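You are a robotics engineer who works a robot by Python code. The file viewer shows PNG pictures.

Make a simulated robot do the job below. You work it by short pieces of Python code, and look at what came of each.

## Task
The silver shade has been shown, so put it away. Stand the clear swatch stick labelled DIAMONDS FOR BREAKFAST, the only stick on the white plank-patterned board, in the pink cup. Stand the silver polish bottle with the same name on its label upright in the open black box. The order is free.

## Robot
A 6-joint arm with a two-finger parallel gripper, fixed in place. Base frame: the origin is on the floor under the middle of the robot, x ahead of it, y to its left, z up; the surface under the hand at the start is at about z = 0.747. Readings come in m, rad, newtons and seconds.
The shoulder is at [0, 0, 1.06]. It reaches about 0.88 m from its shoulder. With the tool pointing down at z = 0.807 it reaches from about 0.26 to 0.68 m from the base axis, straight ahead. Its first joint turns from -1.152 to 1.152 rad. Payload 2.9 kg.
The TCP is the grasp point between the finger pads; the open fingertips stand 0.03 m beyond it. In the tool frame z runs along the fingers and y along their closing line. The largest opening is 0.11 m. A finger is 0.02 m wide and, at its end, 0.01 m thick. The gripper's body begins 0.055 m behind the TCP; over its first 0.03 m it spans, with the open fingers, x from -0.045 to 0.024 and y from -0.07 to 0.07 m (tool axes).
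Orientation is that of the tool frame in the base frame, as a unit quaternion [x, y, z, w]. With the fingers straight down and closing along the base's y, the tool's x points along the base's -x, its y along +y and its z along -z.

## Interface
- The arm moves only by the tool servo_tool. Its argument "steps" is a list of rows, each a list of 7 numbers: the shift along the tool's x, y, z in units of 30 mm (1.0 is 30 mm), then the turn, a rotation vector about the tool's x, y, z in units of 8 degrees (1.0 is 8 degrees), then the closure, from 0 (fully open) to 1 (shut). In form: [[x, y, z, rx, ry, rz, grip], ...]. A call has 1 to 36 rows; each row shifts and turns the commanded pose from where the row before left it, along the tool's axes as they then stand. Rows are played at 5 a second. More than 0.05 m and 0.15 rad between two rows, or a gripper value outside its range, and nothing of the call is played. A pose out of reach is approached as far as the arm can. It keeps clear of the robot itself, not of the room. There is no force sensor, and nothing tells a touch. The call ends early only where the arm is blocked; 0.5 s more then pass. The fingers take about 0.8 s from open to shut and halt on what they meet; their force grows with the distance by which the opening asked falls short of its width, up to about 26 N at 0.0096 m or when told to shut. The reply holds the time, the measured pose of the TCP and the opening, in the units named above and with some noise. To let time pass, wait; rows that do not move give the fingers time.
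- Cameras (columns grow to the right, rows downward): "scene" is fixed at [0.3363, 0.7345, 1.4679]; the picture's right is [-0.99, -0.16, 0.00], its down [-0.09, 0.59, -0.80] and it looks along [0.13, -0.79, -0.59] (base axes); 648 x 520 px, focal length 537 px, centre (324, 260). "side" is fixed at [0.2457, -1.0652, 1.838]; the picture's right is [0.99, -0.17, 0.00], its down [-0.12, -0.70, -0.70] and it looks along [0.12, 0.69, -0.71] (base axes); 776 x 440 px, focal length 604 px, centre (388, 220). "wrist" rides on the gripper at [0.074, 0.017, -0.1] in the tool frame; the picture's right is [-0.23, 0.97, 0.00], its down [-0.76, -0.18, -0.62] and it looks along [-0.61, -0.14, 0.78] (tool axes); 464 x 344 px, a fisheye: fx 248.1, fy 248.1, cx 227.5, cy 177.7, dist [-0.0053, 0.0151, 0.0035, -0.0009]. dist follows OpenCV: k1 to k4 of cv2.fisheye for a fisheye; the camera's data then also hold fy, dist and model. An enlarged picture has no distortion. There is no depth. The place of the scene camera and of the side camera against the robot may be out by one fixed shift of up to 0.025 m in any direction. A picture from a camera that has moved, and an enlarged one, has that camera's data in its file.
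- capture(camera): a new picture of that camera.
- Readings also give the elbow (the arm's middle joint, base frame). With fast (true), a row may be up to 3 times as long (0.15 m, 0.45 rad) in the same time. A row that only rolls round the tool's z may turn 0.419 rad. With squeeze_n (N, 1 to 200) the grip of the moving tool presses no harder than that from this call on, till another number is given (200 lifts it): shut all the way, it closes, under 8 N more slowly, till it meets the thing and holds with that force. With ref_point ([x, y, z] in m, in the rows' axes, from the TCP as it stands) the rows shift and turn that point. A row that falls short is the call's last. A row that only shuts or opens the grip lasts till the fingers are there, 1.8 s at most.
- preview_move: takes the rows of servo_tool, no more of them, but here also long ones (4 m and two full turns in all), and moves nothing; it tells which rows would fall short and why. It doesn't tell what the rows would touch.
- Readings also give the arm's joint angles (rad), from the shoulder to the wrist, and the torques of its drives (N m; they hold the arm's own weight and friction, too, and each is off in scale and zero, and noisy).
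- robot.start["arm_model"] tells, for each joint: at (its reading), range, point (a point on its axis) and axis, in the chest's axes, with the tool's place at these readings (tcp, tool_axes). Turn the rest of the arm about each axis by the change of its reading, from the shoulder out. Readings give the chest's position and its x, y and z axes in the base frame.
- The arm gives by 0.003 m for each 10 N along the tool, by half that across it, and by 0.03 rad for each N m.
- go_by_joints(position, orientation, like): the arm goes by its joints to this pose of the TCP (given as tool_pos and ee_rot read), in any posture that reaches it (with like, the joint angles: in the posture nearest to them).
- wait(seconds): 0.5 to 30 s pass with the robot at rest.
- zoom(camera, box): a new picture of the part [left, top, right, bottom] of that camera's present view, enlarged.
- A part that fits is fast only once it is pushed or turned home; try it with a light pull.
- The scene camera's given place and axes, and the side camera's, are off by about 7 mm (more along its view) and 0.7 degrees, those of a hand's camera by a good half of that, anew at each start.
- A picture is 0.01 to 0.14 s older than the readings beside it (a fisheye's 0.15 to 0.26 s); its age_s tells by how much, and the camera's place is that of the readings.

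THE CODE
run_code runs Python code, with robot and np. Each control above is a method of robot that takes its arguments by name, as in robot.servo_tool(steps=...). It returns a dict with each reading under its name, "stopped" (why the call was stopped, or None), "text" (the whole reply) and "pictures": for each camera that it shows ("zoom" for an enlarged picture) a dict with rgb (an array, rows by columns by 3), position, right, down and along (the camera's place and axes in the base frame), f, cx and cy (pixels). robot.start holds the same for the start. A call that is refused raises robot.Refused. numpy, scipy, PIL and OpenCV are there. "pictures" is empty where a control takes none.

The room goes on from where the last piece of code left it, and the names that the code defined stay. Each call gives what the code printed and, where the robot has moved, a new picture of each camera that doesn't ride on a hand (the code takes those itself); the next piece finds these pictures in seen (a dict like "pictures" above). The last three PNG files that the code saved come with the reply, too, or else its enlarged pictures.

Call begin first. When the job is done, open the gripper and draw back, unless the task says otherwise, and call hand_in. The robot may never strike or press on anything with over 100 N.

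Request:
begin()

```text
The code runs in /workdir/runs/start0.
time: 0.0
tool_pos: [0.4493, 0.0173, 1.0676]
ee_rot: [0.0, 1.0, 0.0, -0.001]
opening: 0.1099
joint angles: [-0.038, 0.37, 0.0, 1.695, 0.0, 1.077, 0.038]
joint torques: [-0.09, -7.9, 0.38, -6.63, -0.04, 0.01, 0.01]
elbow: [0.1597, 0.0089, 1.3898]
chest position: [0.0008, 0.0001, 1.0604]
chest axes: [[1.0, 0.0, 0.0], [0.0, 1.0, 0.0], [0.0, 0.0, 1.0]]
at 0 s; pictures: scene, side
```

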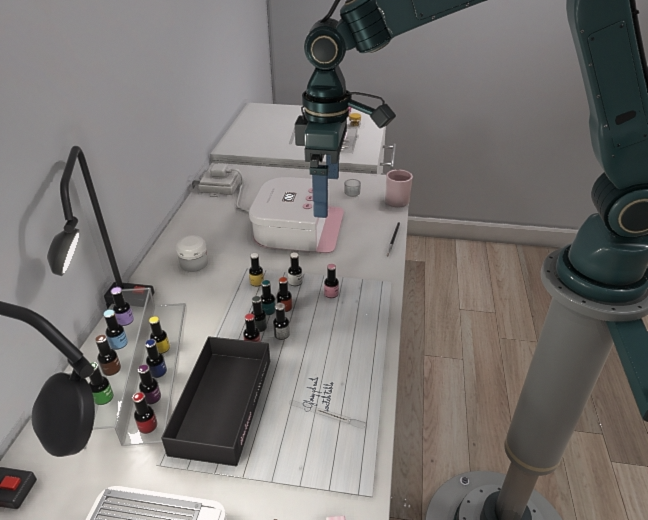

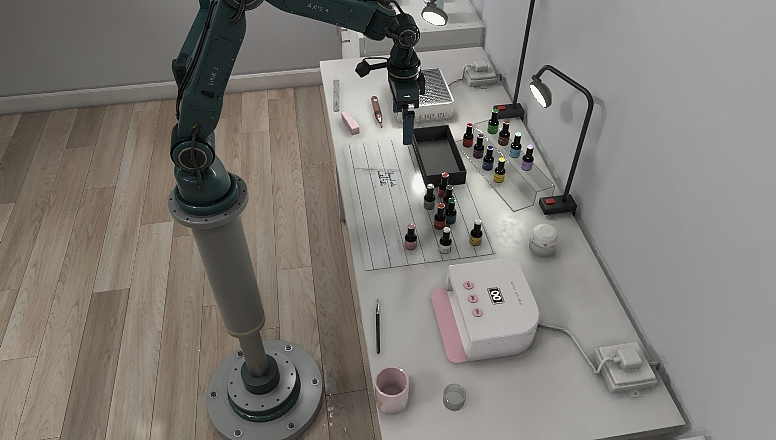

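```python
print(robot.start.keys())
print(robot.start['arm_model'])
for k,v in robot.start['pictures'].items():
    print(k,{a:b for a,b in v.items() if a!='rgb'})
from PIL import Image
def save(p,name):
    Image.fromarray(np.asarray(p['rgb']).astype(np.uint8)).save(name)
r=robot.zoom(camera='scene',box=[230,240,360,350]); save(r['pictures']['zoom'],'a.png')
print({a:b for a,b in r['pictures']['zoom'].items() if a!='rgb'})
r=robot.zoom(camera='scene',box=[270,350,390,450]); save(r['pictures']['zoom'],'b.png')
r=robot.capture(camera='wrist'); save(r['pictures']['wrist'],'c.png')
print({a:b for a,b in r['pictures']['wrist'].items() if a!='rgb'})
```

```text
dict_keys(['stopped', 'text', 'time', 'tool_pos', 'ee_rot', 'opening', 'joint angles', 'joint torques', 'elbow', 'chest position', 'chest axes', 'pictures', 'arm_model'])
{'at': [-0.03787, 0.37053, 0.0, 1.69454, 0.0, 1.07652, 0.03787], 'range': [[-1.11701, 1.11701], [-1.46608, 2.05949], [0.0, 0.0], [0.03491, 2.56563], [-1.46608, 1.46608], [-2.00713, 2.00713], [-3.00197, 3.00197]], 'point': [[0.0, 0.0, -0.119], [0.0, 0.0, 0.0], [0.0399, 0.0015, 0.1027], [0.16, 0.0061, 0.3317], [0.3956, 0.015, 0.2377], [0.4489, 0.017, 0.209], [0.4489, 0.017, 0.143]], 'axis': [[0.0, 0.0, -1.0], [-0.0378, 0.9993, 0.0], [0.0, 0.0, 0.0], [-0.0378, 0.9993, 0.0], [-0.474, -0.018, -0.8803], [-0.0379, 0.9993, 0.0], [-0.0001, 0.0, -1.0]], 'slides': [False, False, False, False, False, False, False], 'tcp': [0.4489, 0.017, 0.008], 'tool_axes': [[-1.0, 0.0, 0.0001], [0.0, 1.0, 0.0], [-0.0001, 0.0, -1.0]]}
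scene {'position': array([0.3363, 0.7345, 1.4679]), 'right': array([-0.9876, -0.1568,  0.    ]), 'down': array([-0.0932,  0.5869, -0.8043]), 'along': array([ 0.1261, -0.7943, -0.5942]), 'f': 537.1, 'cx': 324.0, 'cy': 260.0, 'age_s': 0.119}
wrist {'position': array([0.3743, 0.0331, 1.1687]), 'right': array([ 2.268e-01,  9.740e-01, -9.000e-04]), 'down': array([ 0.762 , -0.1768,  0.6229]), 'along': array([ 0.6065, -0.142 , -0.7823]), 'f': 248.1, 'cx': 227.5, 'cy': 177.7, 'fy': 248.1, 'dist': array([-0.0053,  0.0151,  0.0035, -0.0009]), 'model': 'fisheye', 'age_s': 0.171}
side {'position': array([ 0.2457, -1.0652,  1.838 ]), 'right': array([ 0.9855, -0.1698,  0.    ]), 'down': array([-0.1214, -0.7045, -0.6993]), 'along': array([ 0.1188,  0.6891, -0.7149]), 'f': 604.4, 'cx': 388.0, 'cy': 220.0, 'age_s': 0.099}
{'position': array([0.3363, 0.7345, 1.4679]), 'right': array([-0.9876, -0.1568,  0.    ]), 'down': array([-0.0932,  0.5869, -0.8043]), 'along': array([ 0.1261, -0.7943, -0.5942]), 'f': 2539.0, 'cx': 461.1, 'cy': 94.5, 'age_s': 0.119}
{'position': array([0.3743, 0.0331, 1.1687]), 'right': array([ 2.268e-01,  9.740e-01, -9.000e-04]), 'down': array([ 0.762 , -0.1768,  0.6229]), 'along': array([ 0.6065, -0.142 , -0.7823]), 'f': 248.1, 'cx': 227.5, 'cy': 177.7, 'fy': 248.1, 'dist': array([-0.0053,  0.0151,  0.0035, -0.0009]), 'model': 'fisheye', 'age_s': 0.171}
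at 0 s; pictures: a.png, b.png, c.png
```

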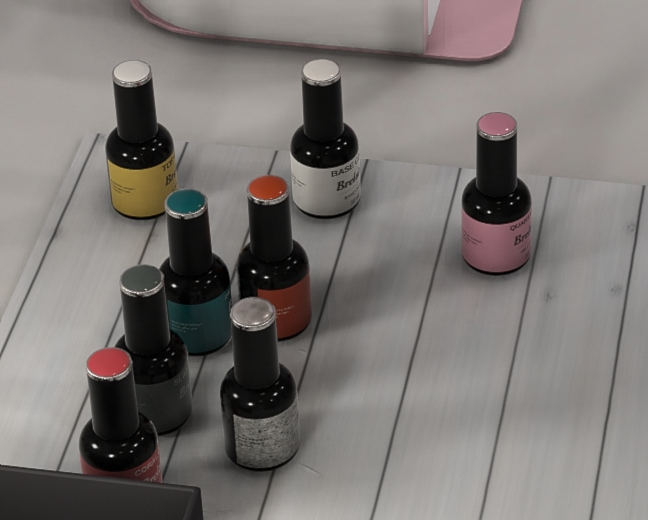

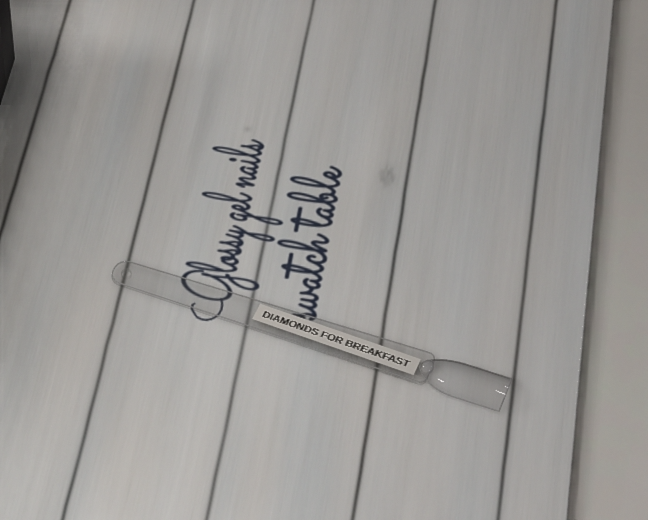

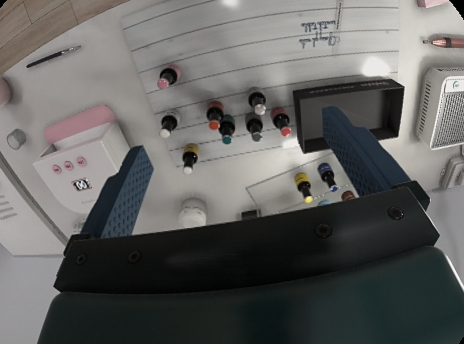

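```python
from scipy.spatial.transform import Rotation as R
import cv2
def ray(p,u,v):
    if p.get('model')=='fisheye':
        K=np.array([[p['f'],0,p['cx']],[0,p['fy'],p['cy']],[0,0,1]])
        xy=cv2.fisheye.undistortPoints(np.array([[[u,v]]],float),K,np.array(p['dist']))[0,0]
    else:
        xy=np.array([(u-p['cx'])/p['f'],(v-p['cy'])/p['f']])
    d=p['along']+xy[0]*p['right']+xy[1]*p['down']
    return np.array(p['position']),d/np.linalg.norm(d)
def onz(p,u,v,z):
    o,d=ray(p,u,v); return o+d*(z-o[2])/d[2]
def tri(obs):
    A=np.zeros((3,3));b=np.zeros(3)
    rs=[ray(*o) for o in obs]
    for o,d in rs:
        M=np.eye(3)-np.outer(d,d);A+=M;b+=M@o
    x=np.linalg.solve(A,b)
    return x,[float(np.linalg.norm(np.cross(x-o,d))) for o,d in rs]
def proj(p,X):
    X=np.array(X)-p['position']
    c=np.array([X@p['right'],X@p['down'],X@p['along']])
    if p.get('model')=='fisheye':
        K=np.array([[p['f'],0,p['cx']],[0,p['fy'],p['cy']],[0,0,1]])
        return cv2.fisheye.distortPoints(np.array([[c[:2]/c[2]]]),K,np.array(p['dist']))[0,0]
    return np.array([p['cx']+p['f']*c[0]/c[2],p['cy']+p['f']*c[1]/c[2]])
P={}
def zoom(cam,box,name):
    r=robot.zoom(camera=cam,box=box); p=r['pictures']['zoom']; save(p,name+'.png'); P[name]=p; return p
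def cap(cam,name,s=1):
    r=robot.capture(camera=cam); p=r['pictures'][cam]; P[name]=p
    im=Image.fromarray(np.asarray(p['rgb']).astype(np.uint8))
    if s!=1: im=im.resize((im.width*s,im.height*s),Image.LANCZOS)
    im.save(name+'.png'); return p
np.set_printoptions(precision=4,suppress=True)
zoom('side',[390,160,500,260],'s1')
zoom('side',[340,120,480,210],'s2')
zoom('side',[350,345,480,430],'s3')
```

```text
at 0 s; pictures: s1.png, s2.png, s3.png
```

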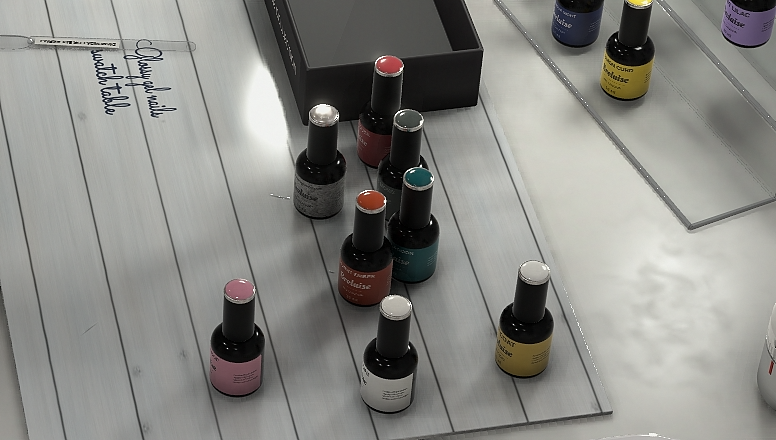

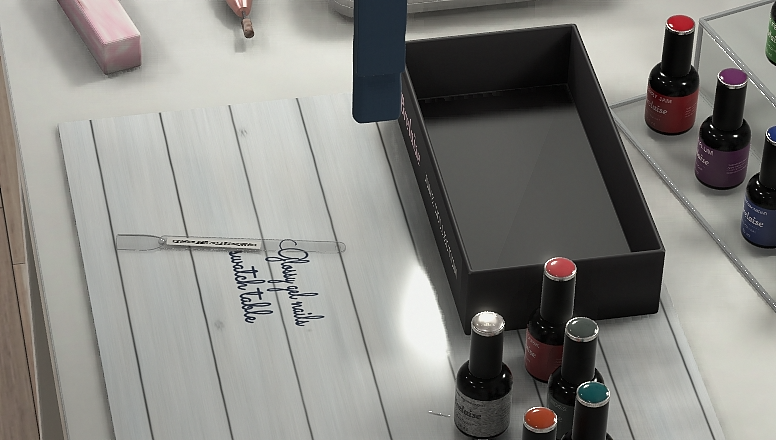

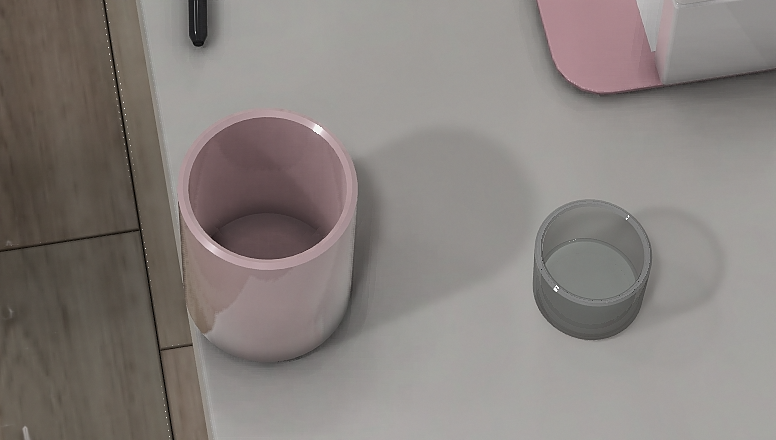

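```python
zoom('scene',[230,240,360,350],'a'); zoom('scene',[270,350,390,450],'b')
zoom('scene',[150,320,290,480],'boxs')
zoom('scene',[360,155,440,220],'cups')
a,b,s1,s2,s3=[P[k] for k in['a','b','s1','s2','s3']]
for n,ua,us in [('silver',(252,312),(323,113)),('orange',(267,188),(371,200)),('teal',(186,202),(418,178)),('grey',(142,278),(407,119)),('coral',(109,362),(388,65)),('pink',(497,124),(238,289)),('white',(321,71),(394,306)),('yellow',(131,73),(534,271))]:
    print(n,tri([(a,*ua),(s1,*us)]))
print('stick handle end',tri([(b,112,271),(s2,346,247)]))
print('stick tip',tri([(b,506,394),(s2,117,242)]))
print('stick neck',tri([(b,431,368),(s2,162,241)]))
save(P['a'],'a.png');save(P['boxs'],'boxs.png');save(P['cups'],'cups.png')
```

```text
silver (array([0.5356, 0.017 , 0.8182]), [0.003744811392894667, 0.0037448113928945995])
orange (array([ 0.5461, -0.0577,  0.8193]), [0.0035423470925805456, 0.0035423470925804615])
teal (array([ 0.5764, -0.0444,  0.8186]), [0.0030664415729202963, 0.003066441572920371])
grey (array([0.5821, 0.0041, 0.8181]), [0.0030763645606236285, 0.0030763645606237573])
coral (array([0.5826, 0.052 , 0.817 ]), [0.003247290513529794, 0.0032472905135295313])
pink (array([ 0.4597, -0.113 ,  0.8211]), [0.0043507523792970775, 0.004350752379297067])
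white (array([ 0.5396, -0.139 ,  0.8208]), [0.003060868224931384, 0.0030608682249316467])
yellow (array([ 0.6204, -0.1258,  0.8199]), [0.0022819094259874015, 0.002281909425987338])
stick handle end (array([0.4904, 0.1694, 0.744 ]), [0.005670480983599336, 0.005670480983599362])
stick tip (array([0.3624, 0.1967, 0.744 ]), [0.0072954682908856336, 0.0072954682908855555])
stick neck (array([0.3868, 0.1915, 0.7453]), [0.007835972547390229, 0.007835972547390248])
at 0 s; pictures: a.png, boxs.png, cups.png
```

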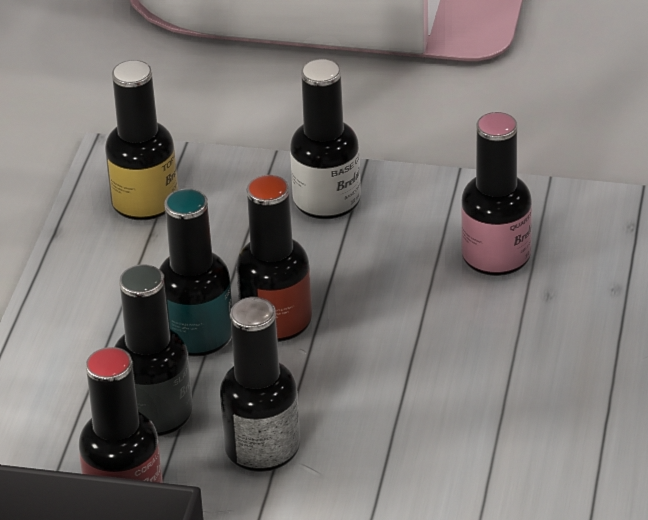

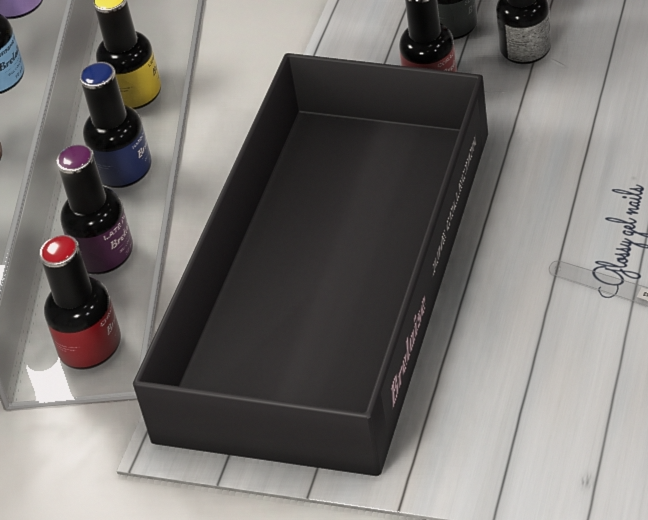

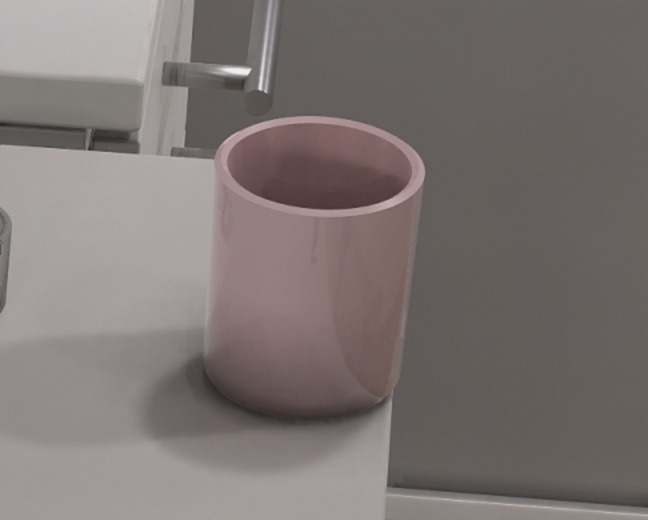

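```python
cups,boxs=P['cups'],P['boxs']
print('cup rim',tri([(cups,320,166),(s3,268,190)]))
for n,ua,us in [('c1',(286,54),(664,250)),('c2',(483,75),(468,271)),('c3',(368,417),(398,42)),('c4',(133,383),(576,25))]:
    print(n,tri([(boxs,*ua),(s2,*us)]))
o,d=ray(s3,179,190);o2,d2=ray(s3,358,190)
print(onz(s3,179,190,.83),onz(s3,358,190,.83))
print(onz(cups,215,166,.83),onz(cups,425,166,.83))
zoom('wrist',[190,70,310,160],'w1')
zoom('wrist',[280,0,400,90],'w2')
```

```text
cup rim (array([ 0.344 , -0.5064,  0.8291]), [0.005175056687147464, 0.0051750566871475254])
c1 (array([0.651 , 0.0861, 0.7898]), [0.002975450733229768, 0.0029754507332298134])
c2 (array([0.5415, 0.0859, 0.7911]), [0.004411881748646005, 0.004411881748646019])
c3 (array([0.5445, 0.2957, 0.7855]), [0.005681405114466155, 0.005681405114466084])
c4 (array([0.6534, 0.2952, 0.7848]), [0.0035545622778760605, 0.003554562277876072])
[ 0.3178 -0.5015  0.83  ] [ 0.3808 -0.5124  0.83  ]
[ 0.3718 -0.4984  0.83  ] [ 0.306  -0.5088  0.83  ]
at 0 s; pictures: w1.png, w2.png
```

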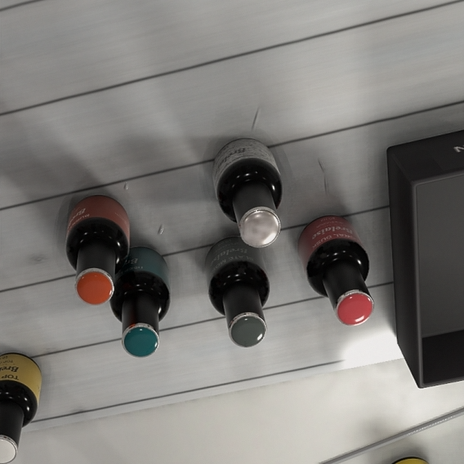

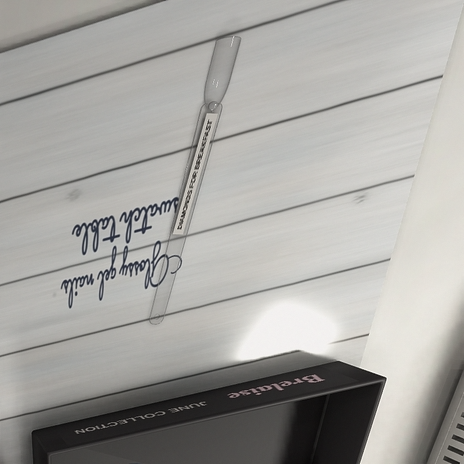

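```python
S={'r':robot.start,'g':0.0}
def pose():
    r=S['r']; return np.array(r['tool_pos']),R.from_quat(r['ee_rot'])
def show(r=None):
    r=r or S['r']
    print('t',r['time'],'pos',np.array(r['tool_pos']),'q',np.array(r['ee_rot']),'open',r['opening'],'stop',r['stopped'])
    print('  j',np.array(r['joint angles']),'tq',np.array(r['joint torques']))
R0=R.from_quat([0,1,0,0])
def ori(yaw=0,pitch=0):
    # yaw about base z (deg); pitch>0 tips the fingers towards -tool x (outward)
    return R.from_euler('z',yaw,degrees=True)*R.from_euler('y',-pitch,degrees=True)*R0
def mkrows(p0,r0,p1,r1,g,step=0.02,ang=6,ease=True):
    dv=(r0.inv()*r1).as_rotvec()
    n=max(1,int(np.ceil(max(np.linalg.norm(p1-p0)/step,np.degrees(np.linalg.norm(dv))/ang))))
    s=np.linspace(0,1,n+1)
    if ease and n>=3:
        w=np.r_[0.35,0.7,np.ones(n-2),0.7,0.35]; s=np.r_[0,np.cumsum(w)/w.sum()]
    rows=[];pp,rp=p0,r0
    for t in s[1:]:
        p=p0+(p1-p0)*t; r=r0*R.from_rotvec(dv*t)
        rows.append(list(rp.inv().apply(p-pp)/0.03)+list(np.degrees((rp.inv()*r).as_rotvec())/8)+[g])
        pp,rp=p,r
    return [[float(x) for x in row] for row in rows]
def move(p1,r1=None,g=None,step=0.02,ang=6,verbose=True,**kw):
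    p0,r0=pose()
    if r1 is None: r1=r0
    if g is None: g=S['g']
    S['g']=g
    rows=mkrows(p0,r0,np.array(p1,float),r1,g,step,ang)
    for i in range(0,len(rows),36):
        r=robot.servo_tool(steps=rows[i:i+36],**kw); S['r']=r
        if r['stopped']: print('STOPPED',r['stopped']); break
    if verbose:
        show(); p,rr=pose(); print('  err mm',(p-np.array(p1))*1000,'deg',np.degrees((rr*r1.inv()).as_rotvec()))
    return r
def preview(p1,r1):
    p0,r0=pose()
    rows=mkrows(p0,r0,np.array(p1,float),r1,S['g'],0.04,8,False)
    print(robot.preview_move(steps=rows)['text'])
AM=robot.start['arm_model']
def fk(q):
    T=np.eye(4); pts=[]
    for i in range(7):
        ax=np.array(AM['axis'][i]); pt=np.array(AM['point'][i])
        pts.append(T[:3,:3]@pt+T[:3,3]+[0,0,1.06])
        if np.linalg.norm(ax)==0: continue
        Rm=R.from_rotvec(ax/np.linalg.norm(ax)*(q[i]-AM['at'][i])).as_matrix()
        M=np.eye(4);M[:3,:3]=Rm;M[:3,3]=pt-Rm@pt; T=T@M
    p=T[:3,:3]@np.array(AM['tcp'])+T[:3,3]+[0,0,1.06]
    return p,R.from_matrix(T[:3,:3]@np.array(AM['tool_axes']).T),pts
preview([0.42,0.0,0.86],ori(0,20))
r=move([0.42,0.0,0.86],ori(0,20))
print(r['text']); print(r['pictures'].keys())
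p=cap('wrist','w3',2)
u=proj(p,[0.5356,0.017,0.775]); print(u)
zoom('wrist',[int(u[0]-40),int(u[1]-35),int(u[0]+40),int(u[1]+35)],'w4')
```

```text
every row is in reach
t 3.1 pos [0.4196 0.0002 0.8597] q [0.001 0.984 0.001 0.176] open 0.1099 stop None
  j [ 0.003  0.621  0.     2.248 -0.003 -0.08  -0.003] tq [ 0.24 -8.01  0.47 -2.96 -0.14 -0.6  -0.04]
  err mm [-0.4  0.2 -0.3] deg [ 0.1328 -0.2816 -0.093 ]
time: 3.1
tool_pos: [0.4196, 0.0002, 0.8597]
ee_rot: [0.001, 0.984, 0.001, 0.176]
opening: 0.1099
joint angles: [0.003, 0.621, 0.0, 2.248, -0.003, -0.08, -0.003]
joint torques: [0.24, -8.01, 0.47, -2.96, -0.14, -0.6, -0.04]
elbow: [0.237, 0.0008, 1.3417]
joints allow a turn about the tool's z of: [2.967, -2.967]
chest position: [0.0008, 0.0001, 1.0604]
chest axes: [[1.0, 0.0, 0.0], [0.0, 1.0, 0.0], [0.0, 0.0, 1.0]]
dict_keys([])
[260.9265 159.5121]
at 3 s; pictures: scene, side, w3.png, w4.png
```

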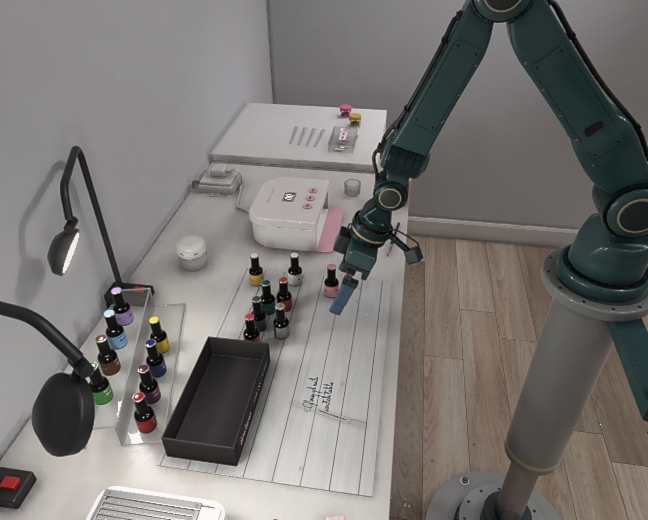

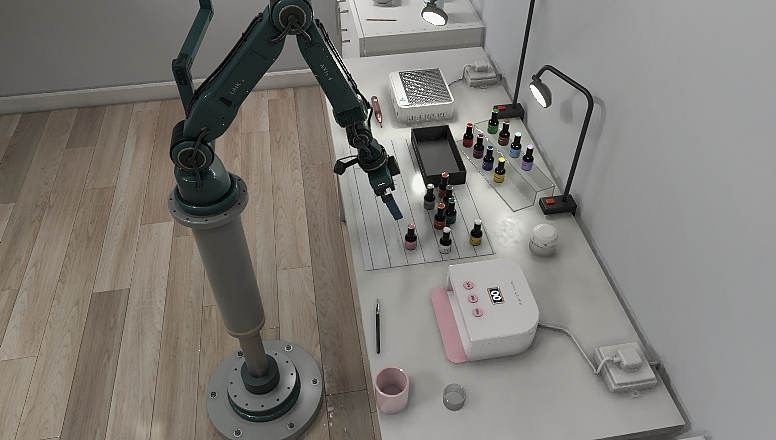

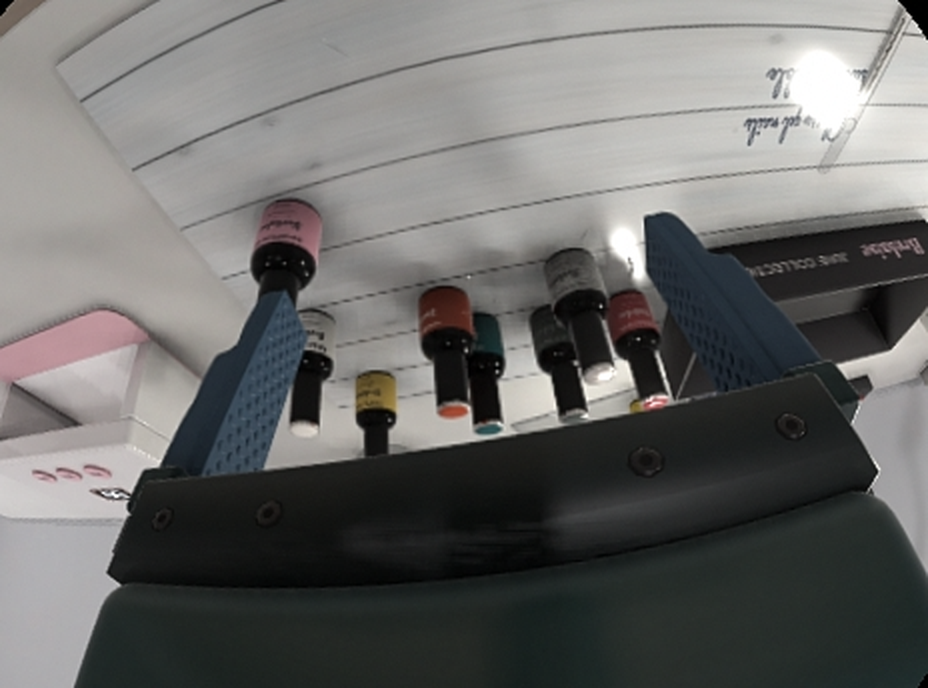

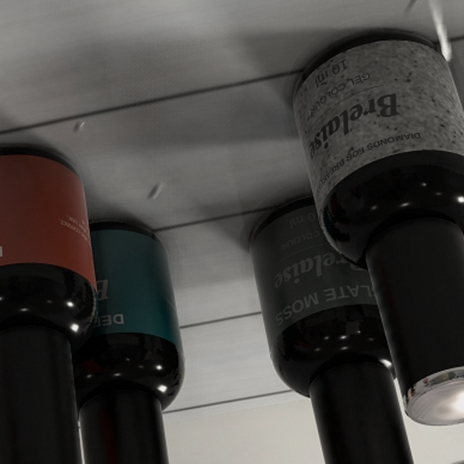

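```python
p=zoom('wrist',[255,115,335,205],'w5')
Image.fromarray(p['rgb'][::-1,::-1].copy()).resize((p['rgb'].shape[1]*2,p['rgb'].shape[0]*2),Image.LANCZOS).save('w5r.png')
w1=P['w1'];w3=P['w3']
for n,ua,ub in [('silver',(260,227),(600/2,375/2)),('orange',(94,288),(453/2,410/2)),('teal',(140,341),(488/2,428/2)),('coral',(354,309),(656/2,402/2))]:
    print(n,tri([(w1,*ua),(w3,*ub)]))
print(tri([(P['w2'],156,324),(w3,826/2,168/2)]))
print(p['rgb'].shape)
```

```text
silver (array([0.527 , 0.0484, 0.8212]), [0.0006262562131830957, 0.0006262562131830722])
orange (array([ 0.539 , -0.0263,  0.8199]), [0.0007094931087197536, 0.0007094931087197659])
teal (array([ 0.5692, -0.0128,  0.8199]), [0.0005600527546245886, 0.0005600527546245647])
coral (array([0.5741, 0.0837, 0.8211]), [0.0007825454872565168, 0.0007825454872564888])
(array([0.4797, 0.1995, 0.7511]), [0.001790553649462138, 0.0017905536494622154])
(464, 464, 3)
at 3 s; pictures: w5.png, w5r.png
```

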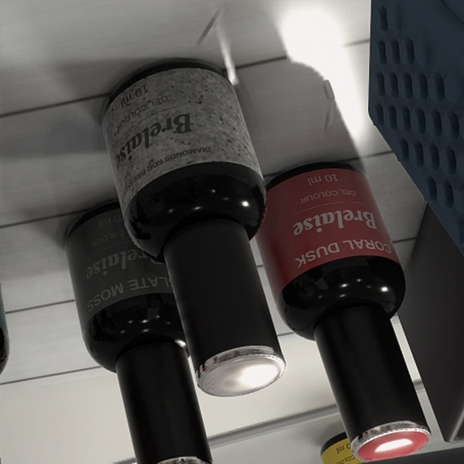

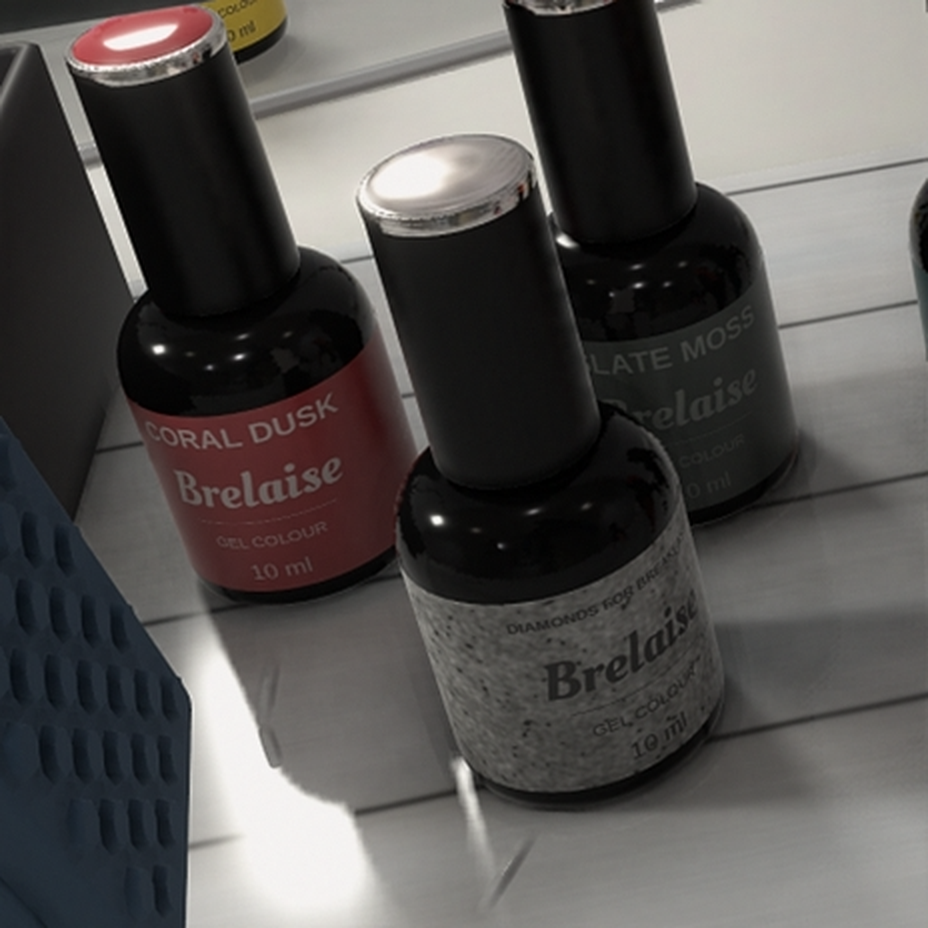

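```python
sc,sd=robot.start['pictures']['scene'],robot.start['pictures']['side']
off=np.array([-0.008,0.031,0.002])
print('lamp1',tri([(sc,64,250),(sd,541,93)])[0]+off)
print('lamp2',tri([(sc,62,413),(sd,434,14)])[0]+off)
print('uv lamp top',tri([(sc,289,197),(sd,496,295)])[0]+off)
V=[]
def view(name,X,half=45):
    p=cap('wrist',name+'_f')
    u=proj(p,X)
    bx=[int(u[0]-half),int(u[1]-half),int(u[0]+half),int(u[1]+half)]
    dx=max(0,-bx[0])-max(0,bx[2]-464); dy=max(0,-bx[1])-max(0,bx[3]-344)
    bx=[bx[0]+dx,bx[1]+dy,bx[2]+dx,bx[3]+dy]
    r=robot.zoom(camera='wrist',box=bx); z=r['pictures']['zoom']; P[name]=z; save(z,name+'.png')
    z['tp']=pose(); p['tp']=pose()
    return z
move([0.47,0.048,0.93],ori(0,0))
move([0.527,0.048,0.92],ori(0,0))
view('v0',[0.55,0.03,0.82],60)
move([0.527,0.048,0.92],ori(70,0),ang=8)
view('v1',[0.55,0.03,0.82],60)
move([0.527,0.048,0.92],ori(-70,0),ang=8)
view('v2',[0.55,0.03,0.82],60)
for k in ['v0','v1','v2']: save(P[k],k+'.png')
```

```text
lamp1 [0.8306 0.1593 0.9876]
lamp2 [0.6264 0.4841 1.0497]
uv lamp top [ 0.5862 -0.3187  0.8352]
t 5.0 pos [0.4704 0.0479 0.9298] q [ 0.     1.    -0.002 -0.001] open 0.1099 stop None
  j [-0.103  0.627  0.     1.766  0.003  0.75   0.099] tq [ 0.32 -9.51  0.23 -5.1  -0.12 -0.1  -0.02]
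  err mm [ 0.4 -0.1 -0.2] deg [-0.2292  0.1146  0.    ]
t 6.5 pos [0.5274 0.0463 0.918 ] q [ 0.     1.    -0.002 -0.001] open 0.1099 stop None
  j [-0.091  0.766  0.     1.525  0.005  0.852  0.087] tq [ -0.61 -10.62   0.32  -5.78   0.06  -0.11   0.06]
  err mm [ 0.4 -1.7 -2. ] deg [-0.2292  0.1146  0.    ]
t 8.9 pos [0.5267 0.0495 0.923 ] q [-0.572  0.82   0.002  0.001] open 0.1099 stop None
  j [-0.089  0.761  0.     1.522 -0.009  0.86  -1.124] tq [-0.33 -9.98  0.26 -5.92 -0.06 -0.07 -0.02]
  err mm [-0.3  1.5  3. ] deg [ 0.2535  0.0376 -0.2038]
t 13.4 pos [0.528  0.047  0.9183] q [0.57  0.821 0.002 0.002] open 0.1099 stop None
  j [-0.091  0.764  0.     1.529  0.     0.846  1.306] tq [ -0.1  -10.37   0.32  -5.92  -0.03  -0.01   0.05]
  err mm [ 1.  -1.  -1.7] deg [ 0.0563 -0.3194  0.4574]
at 13 s; pictures: scene, side, v0.png, v1.png, v2.png
```

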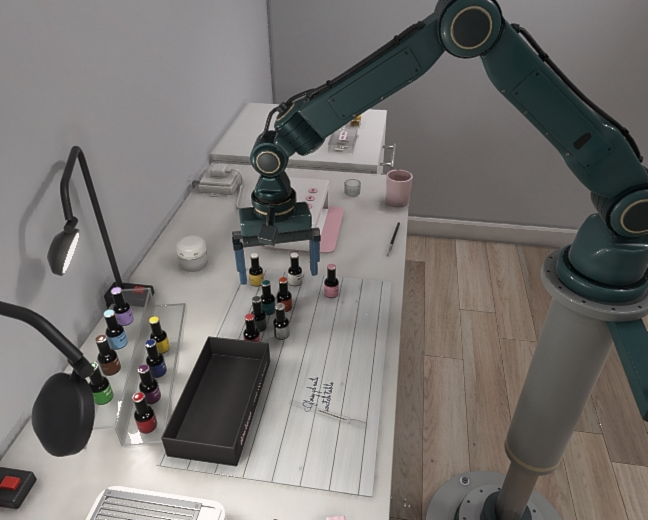

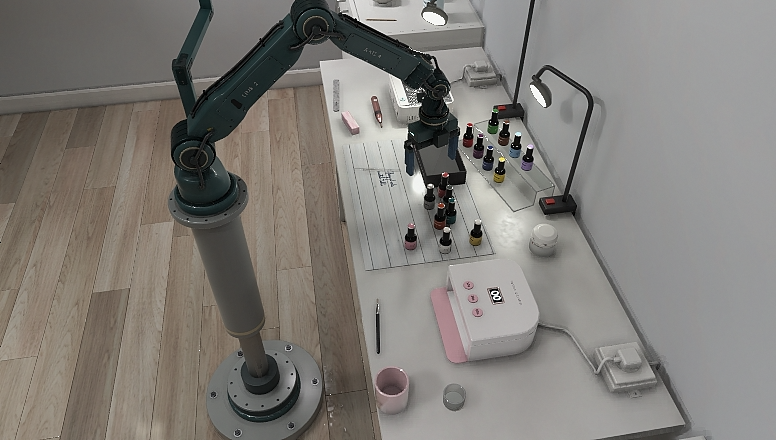

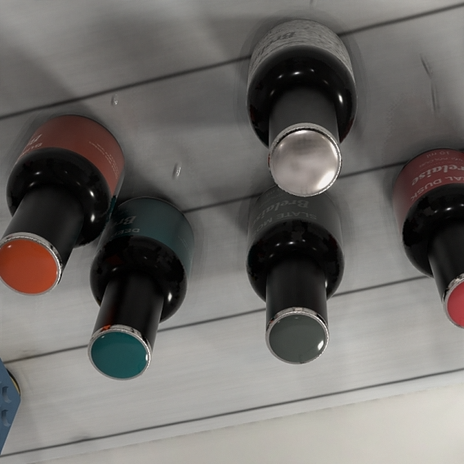

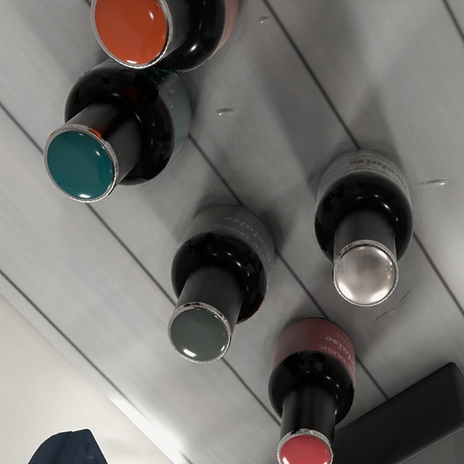

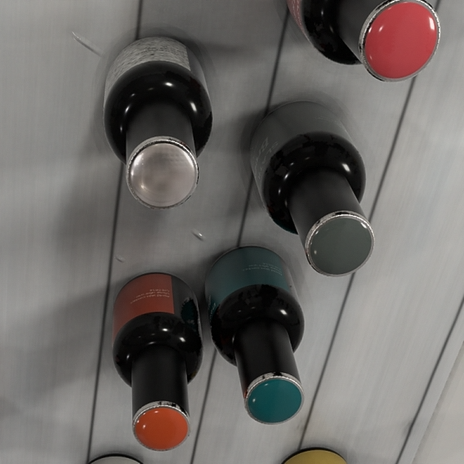

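```python
from scipy.optimize import least_squares
obs=[('v0','silver',305,161),('v0','grey',297,337),('v0','teal',119,354),('v0','orange',28,265),
('v1','silver',365,274),('v1','grey',199,334),('v1','teal',80,164),('v1','orange',131,29),
('v2','silver',162,174),('v2','grey',340,245),('v2','teal',274,400),('v2','orange',161,428),('v2','coral',400,39),
('w1','silver',260,227),('w1','orange',94,288),('w1','teal',140,341),('w1','coral',354,309),('w1','grey',247,330),
('w5','silver',240,374),('w5','coral',391,444)]
CAL={'x':np.zeros(6)}
# nominal camera frame, from the start
w0=robot.start['pictures'].get('wrist')
def camframe(p): return np.array([p['right'],p['down'],p['along']]).T
def toolR_of(name):
    return P[name]['tp'][1] if 'tp' in P[name] else None
P['w1']['tp']=P['w2']['tp']=(np.array(robot.start['tool_pos']),R.from_quat(robot.start['ee_rot']))
for k in ['w3','w4','w5']: P[k]['tp']=(np.array([0.4196,0.0002,0.8597]),R.from_quat([0.001,0.984,0.001,0.176]))
def corr(p,x=None):
    x=CAL['x'] if x is None else x
    Rt=p['tp'][1]; q=dict(p)
    q['position']=np.array(p['position'])+Rt.apply(x[:3])
    dR=R.from_rotvec(Rt.apply(x[3:6]))
    for k in ['right','down','along']: q[k]=dR.apply(p[k])
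    return q
names=['silver','grey','teal','orange','coral']
X0=np.array([tri([(P[v],u,w) for v,m,u,w in obs if m==n])[0] for n in names]); print(X0)
def res(z):
    x=z[:6];X=z[6:].reshape(-1,3);out=[]
    for v,m,u,w in obs:
        o,d=ray(corr(P[v],x),u,w); e=X[names.index(m)]-o; out+=list((e-d*(e@d))/0.0004)
    out+=list(x[:3]/0.003)+list(x[3:]/0.006)
    return np.array(out)
s=least_squares(res,np.r_[np.zeros(6),X0.ravel()],x_scale=0.001)
print(s.x[:6],s.x[6:].reshape(-1,3)); print(np.round(s.fun[:-6].reshape(-1,3)*0.4,2))
print(np.sqrt(np.diag(np.linalg.inv(s.jac.T@s.jac))))
```

```text
[[ 0.5296  0.0488  0.8194]
 [ 0.5769  0.0366  0.8192]
 [ 0.572  -0.0127  0.818 ]
 [ 0.5413 -0.0264  0.8181]
 [ 0.5771  0.0839  0.8196]]
[ 0.0031 -0.0054  0.0003 -0.011  -0.0129 -0.0109] [[ 0.5296  0.0478  0.8206]
 [ 0.5766  0.036   0.8216]
 [ 0.5716 -0.0127  0.8214]
 [ 0.5413 -0.0265  0.8213]
 [ 0.5757  0.0839  0.8222]]
[[-1.18 -1.05 -0.41]
 [-1.07 -0.88 -0.58]
 [-0.97 -0.96 -0.25]
 [-0.57 -1.1   0.21]
 [ 0.73  1.13  0.51]
 [ 0.54  0.55  0.38]
 [ 0.13  0.63  0.07]
 [-0.77  0.45 -0.22]
 [ 0.4   0.1  -0.  ]
 [ 0.41  0.03  0.12]
 [ 0.61  0.18  0.06]
 [ 0.94  0.38 -0.15]
 [ 0.39 -0.26  0.18]
 [ 0.12 -0.27  0.04]
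 [ 0.41  0.27  0.16]
 [ 0.23  0.15  0.11]
 [-0.36  0.14 -0.19]
 [ 0.12  0.3   0.08]
 [-0.08  0.08 -0.14]
 [-0.03  0.12  0.01]]
[0.0005 0.0004 0.0026 0.0019 0.0013 0.0034 0.0003 0.0002 0.002  0.0005
 0.0003 0.0022 0.0005 0.0005 0.0022 0.0004 0.0005 0.0022 0.0005 0.0004
 0.002 ]
at 13 s; pictures: none, as the robot has not moved
```

```python
def gbj(p,r,**kw):
    res_=robot.go_by_joints(position=[float(x) for x in p],orientation=[float(x) for x in r.as_quat()],**kw)
    S['r']=res_; S['cmd']=(np.array(p,float),r); show(); return res_
def move(p1,r1=None,g=None,step=0.02,ang=6,verbose=True,settle=0,**kw):
    p0,r0=S['cmd']
    if r1 is None: r1=r0
    if g is None: g=S['g']
    S['g']=g
    p1=np.array(p1,float)
    rows=mkrows(p0,r0,p1,r1,g,step,ang)+[[0,0,0,0,0,0,g]]*settle
    for i in range(0,len(rows),36):
        r=robot.servo_tool(steps=rows[i:i+36],**kw); S['r']=r
        if r['stopped']: print('STOPPED',r['stopped']); break
    S['cmd']=(p1,r1) if not r['stopped'] else pose()
    if verbose:
        show(); p,rr=pose(); print('  err mm',(p-p1)*1000,'deg',np.degrees((rr*r1.inv()).as_rotvec()))
    return r
def wait(t=0.6):
    S['r']=robot.wait(seconds=t); return S['r']
for i in range(3): wait(); show()
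gbj([0.527,0.048,0.92],ori(-60,0))
for i in range(2): wait(); show()
view('u0',[0.55,0.03,0.82],75)
move([0.527,0.048,0.92],ori(0,0),ang=8); wait(); show()
view('u1',[0.55,0.03,0.82],75)
move([0.527,0.048,0.92],ori(120,0),ang=8); wait(); show()
view('u2',[0.55,0.03,0.82],75)
for k in ['u0','u1','u2']: save(P[k],k+'.png')
```

```text
t 14.0 pos [0.528  0.0469 0.9183] q [0.57  0.821 0.002 0.002] open 0.1099 stop None
  j [-0.089  0.764  0.     1.529  0.     0.846  1.306] tq [ -0.26 -10.21   0.43  -6.1   -0.04   0.    -0.02]
t 14.6 pos [0.528  0.0469 0.9183] q [0.57  0.821 0.002 0.002] open 0.1099 stop None
  j [-0.089  0.764  0.     1.529  0.     0.846  1.306] tq [  0.03 -10.21   0.49  -5.93  -0.04   0.03   0.04]
t 15.2 pos [0.528  0.0469 0.9183] q [0.57  0.821 0.002 0.002] open 0.1099 stop None
  j [-0.089  0.764  0.     1.529  0.     0.846  1.306] tq [ -0.01 -10.25   0.47  -6.01  -0.04  -0.01   0.01]
t 16.1 pos [0.5276 0.047  0.9198] q [0.499 0.867 0.002 0.001] open 0.1099 stop None
  j [-0.089  0.763  0.     1.529 -0.002  0.848  1.134] tq [  0.03 -10.57   0.47  -6.22  -0.07   0.15  -0.02]
t 16.7 pos [0.5277 0.047  0.92  ] q [0.5   0.866 0.002 0.   ] open 0.1099 stop None
  j [-0.089  0.761  0.     1.529 -0.002  0.848  1.134] tq [ -0.22 -10.23   0.33  -6.    -0.04  -0.03   0.02]
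t 17.3 pos [0.5276 0.047  0.92  ] q [0.5   0.866 0.002 0.   ] open 0.1099 stop None
  j [-0.089  0.761  0.     1.529 -0.002  0.848  1.136] tq [  0.15 -10.29   0.49  -5.94  -0.04  -0.02   0.01]
t 19.5 pos [0.5275 0.0474 0.92  ] q [0.001 1.    0.002 0.   ] open 0.1099 stop None
  j [-0.089  0.763  0.     1.527 -0.007  0.85   0.096] tq [  0.34 -10.11   0.44  -6.07  -0.08   0.09  -0.06]
  err mm [ 0.5 -0.6  0. ] deg [ 0.2292  0.     -0.1146]
t 20.1 pos [0.5275 0.0472 0.92  ] q [0.002 1.    0.003 0.   ] open 0.1099 stop None
  j [-0.087  0.763  0.     1.527 -0.007  0.85   0.098] tq [ -0.16 -10.4    0.54  -5.78   0.    -0.01   0.01]
t 23.8 pos [0.5281 0.0474 0.9201] q [ 0.867 -0.499 -0.002  0.   ] open 0.1099 stop None
  j [-0.089  0.766  0.     1.52  -0.003  0.859 -2.004] tq [ -0.18 -10.57   0.21  -6.15   0.01   0.1   -0.06]
  err mm [ 1.1 -0.6  0.1] deg [0.1146 0.1984 0.155 ]
t 24.4 pos [0.528  0.0474 0.9202] q [ 0.866 -0.5   -0.002  0.   ] open 0.1099 stop None
  j [-0.089  0.764  0.     1.52  -0.003  0.859 -2.002] tq [ -0.04 -10.53   0.44  -6.12   0.     0.     0.05]
at 24 s; pictures: scene, side, u0.png, u1.png, u2.png
```

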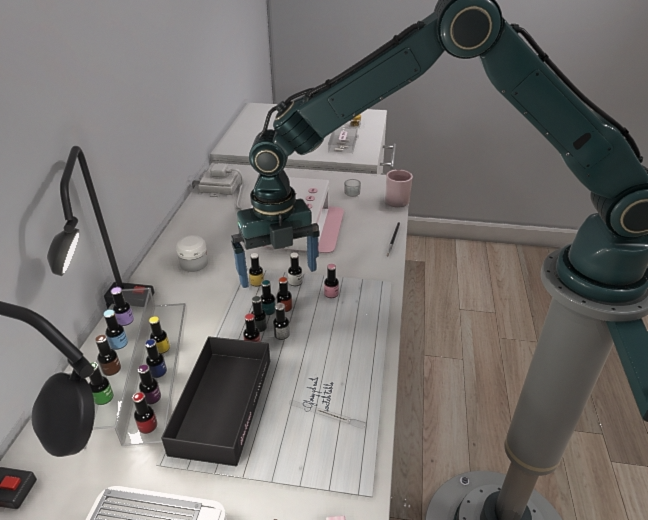

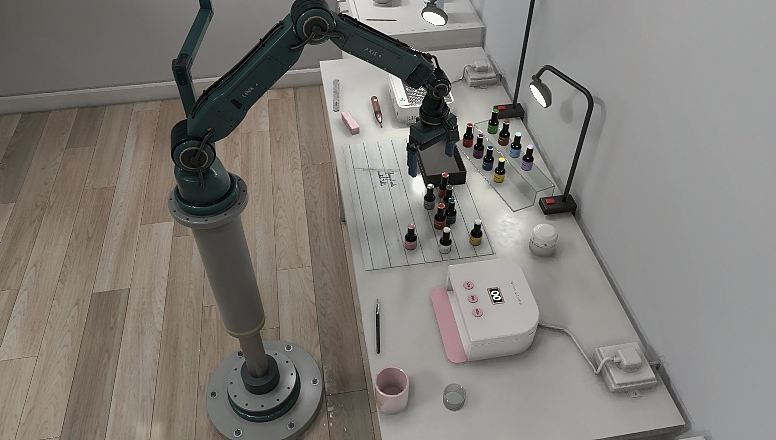

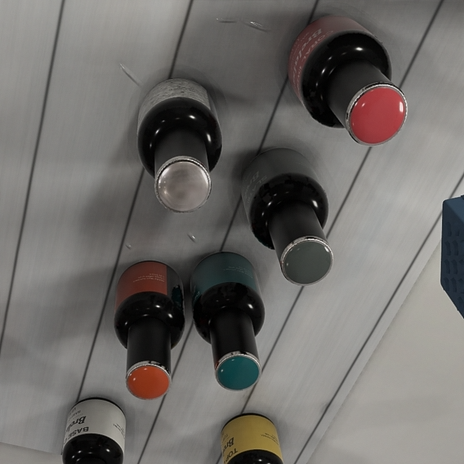

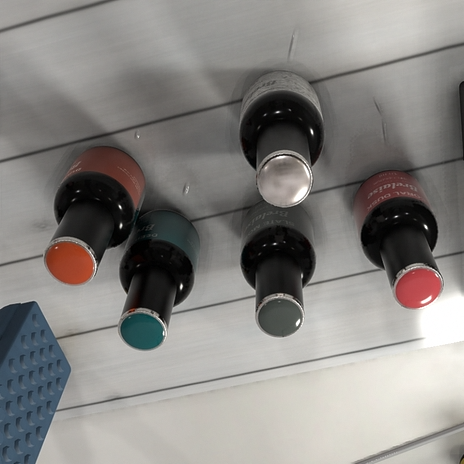

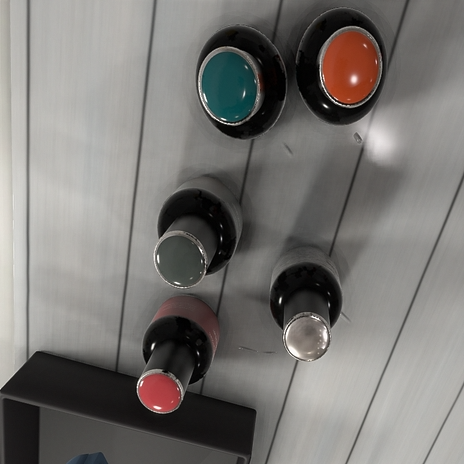

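```python
obs=[o for o in obs if o[0] not in('v0','v1')]+[
('u0','silver',183,185),('u0','grey',306,262),('u0','teal',237,372),('u0','orange',148,382),('u0','coral',377,115),
('u1','silver',284,180),('u1','grey',280,317),('u1','teal',142,331),('u1','orange',70,262),('u1','coral',418,288),
('u2','silver',307,338),('u2','grey',180,261),('u2','teal',228,86),('u2','orange',351,67),('u2','coral',159,393)]
s=least_squares(res,np.r_[np.zeros(6),X0.ravel()],x_scale=0.001)
print(s.x[:6],s.x[6:].reshape(-1,3))
for o,e in zip(obs,np.round(s.fun[:-6].reshape(-1,3)*0.4,2)): print(o[:2],e)
print(np.sqrt(np.diag(np.linalg.inv(s.jac.T@s.jac))))
CAL['x']=s.x[:6]
for k in ['u0','u1','u2','v0','v1','v2','w1','w5']:
    p=P[k]; t,rr=p['tp']; print(k,rr.inv().apply(p['position']-t))
```

```text
[ 0.0002 -0.0054 -0.0019 -0.0089 -0.0027 -0.0084] [[ 0.5284  0.0467  0.8226]
 [ 0.5753  0.0346  0.8228]
 [ 0.57   -0.014   0.8223]
 [ 0.5393 -0.0278  0.8227]
 [ 0.575   0.0826  0.8231]]
('v2', 'silver') [-0.54 -0.15  0.01]
('v2', 'grey') [-0.48 -0.35 -0.01]
('v2', 'teal') [-0.42 -0.24  0.04]
('v2', 'orange') [-0.57 -0.21  0.08]
('v2', 'coral') [-0.21 -0.34 -0.  ]
('w1', 'silver') [ 0.15 -0.13  0.06]
('w1', 'orange') [-0.3  -0.1  -0.13]
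('w1', 'teal') [-0.06 -0.08 -0.03]
('w1', 'coral') [-0.03  0.19  0.01]
('w1', 'grey') [0.15 0.14 0.09]
('w5', 'silver') [-0.03  0.19 -0.  ]
('w5', 'coral') [-0.05  0.21  0.02]
('u0', 'silver') [ 0.35 -0.39  0.19]
('u0', 'grey') [ 0.62 -0.02  0.24]
('u0', 'teal') [ 0.85 -0.04  0.32]
('u0', 'orange') [ 0.53 -0.13  0.2 ]
('u0', 'coral') [ 0.43 -0.21  0.2 ]
('u1', 'silver') [-0.43  0.49 -0.19]
('u1', 'grey') [-0.51  0.26 -0.34]
('u1', 'teal') [-0.41  0.26 -0.34]
('u1', 'orange') [-0.18  0.06 -0.11]
('u1', 'coral') [-0.33  0.33 -0.16]
('u2', 'silver') [ 0.49 -0.01 -0.06]
('u2', 'grey') [ 0.21 -0.03  0.01]
('u2', 'teal') [0.05 0.09 0.01]
('u2', 'orange') [ 0.53  0.39 -0.05]
('u2', 'coral') [ 0.18 -0.17 -0.07]
[0.0004 0.0004 0.0026 0.0018 0.0013 0.0033 0.0002 0.0002 0.0019 0.0004
 0.0003 0.0021 0.0003 0.0004 0.0021 0.0003 0.0004 0.0021 0.0004 0.0003
 0.002 ]
u0 [ 0.0742  0.0154 -0.1007]
u1 [ 0.0746  0.0166 -0.101 ]
u2 [ 0.0726  0.0193 -0.1017]
v0 [ 0.0732  0.0183 -0.1022]
v1 [ 0.0744  0.0162 -0.1006]
v2 [ 0.0732  0.0163 -0.1013]
w1 [ 0.0752  0.0158 -0.1009]
w5 [ 0.0746  0.0155 -0.1005]
at 24 s; pictures: none, as the robot has not moved
```

```python
def view(name,X,half=45):
    p=cap('wrist',name+'_f'); p['tp']=pose()
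    u=proj(corr(p),X)
    bx=[int(u[0]-half),int(u[1]-half),int(u[0]+half),int(u[1]+half)]
    dx=max(0,-bx[0])-max(0,bx[2]-464); dy=max(0,-bx[1])-max(0,bx[3]-344)
    bx=[bx[0]+dx,bx[1]+dy,bx[2]+dx,bx[3]+dy]
    r=robot.zoom(camera='wrist',box=bx); z=r['pictures']['zoom']; P[name]=z; save(z,name+'.png')
    z['tp']=pose()
    return z
def C(n): return corr(P[n])
move([0.527,0.048,0.94],ori(0,0),ang=8)
move([0.56,0.20,0.96],ori(0,0)); wait()
view('bx0',[0.59,0.22,0.77],125)
move([0.50,0.15,0.93],ori(0,0)); wait()
view('bx1',[0.59,0.22,0.77],125)
for k in ['bx0','bx1']: save(P[k],k+'.png')
```

```text
t 28.2 pos [0.5254 0.0481 0.9408] q [ 0.     1.    -0.001  0.001] open 0.1099 stop None
  j [-0.093  0.728  0.     1.52   0.003  0.89   0.089] tq [ 0.1  -9.82  0.39 -6.42  0.    0.12  0.03]
  err mm [-1.6  0.1  0.8] deg [-0.1146 -0.1146  0.    ]
t 30.6 pos [0.5601 0.2001 0.9593] q [-0.002  1.    -0.003  0.001] open 0.1099 stop None
  j [-0.346  0.876  0.     1.15   0.009  1.114  0.335] tq [  0.19 -11.49   0.35  -6.64  -0.19  -0.12   0.06]
  err mm [ 0.1  0.1 -0.7] deg [-0.3438 -0.1146  0.2292]
t 32.9 pos [0.4991 0.1495 0.9308] q [-0.002  1.    -0.002  0.002] open 0.1099 stop None
  j [-0.293  0.728  0.     1.559  0.003  0.852  0.286] tq [ 0.33 -9.7   0.59 -6.13  0.08  0.07 -0.06]
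  err mm [-0.9 -0.5  0.8] deg [-0.2292 -0.2292  0.2292]
at 34 s; pictures: scene, side, bx1_f.png, bx0.png, bx1.png
```

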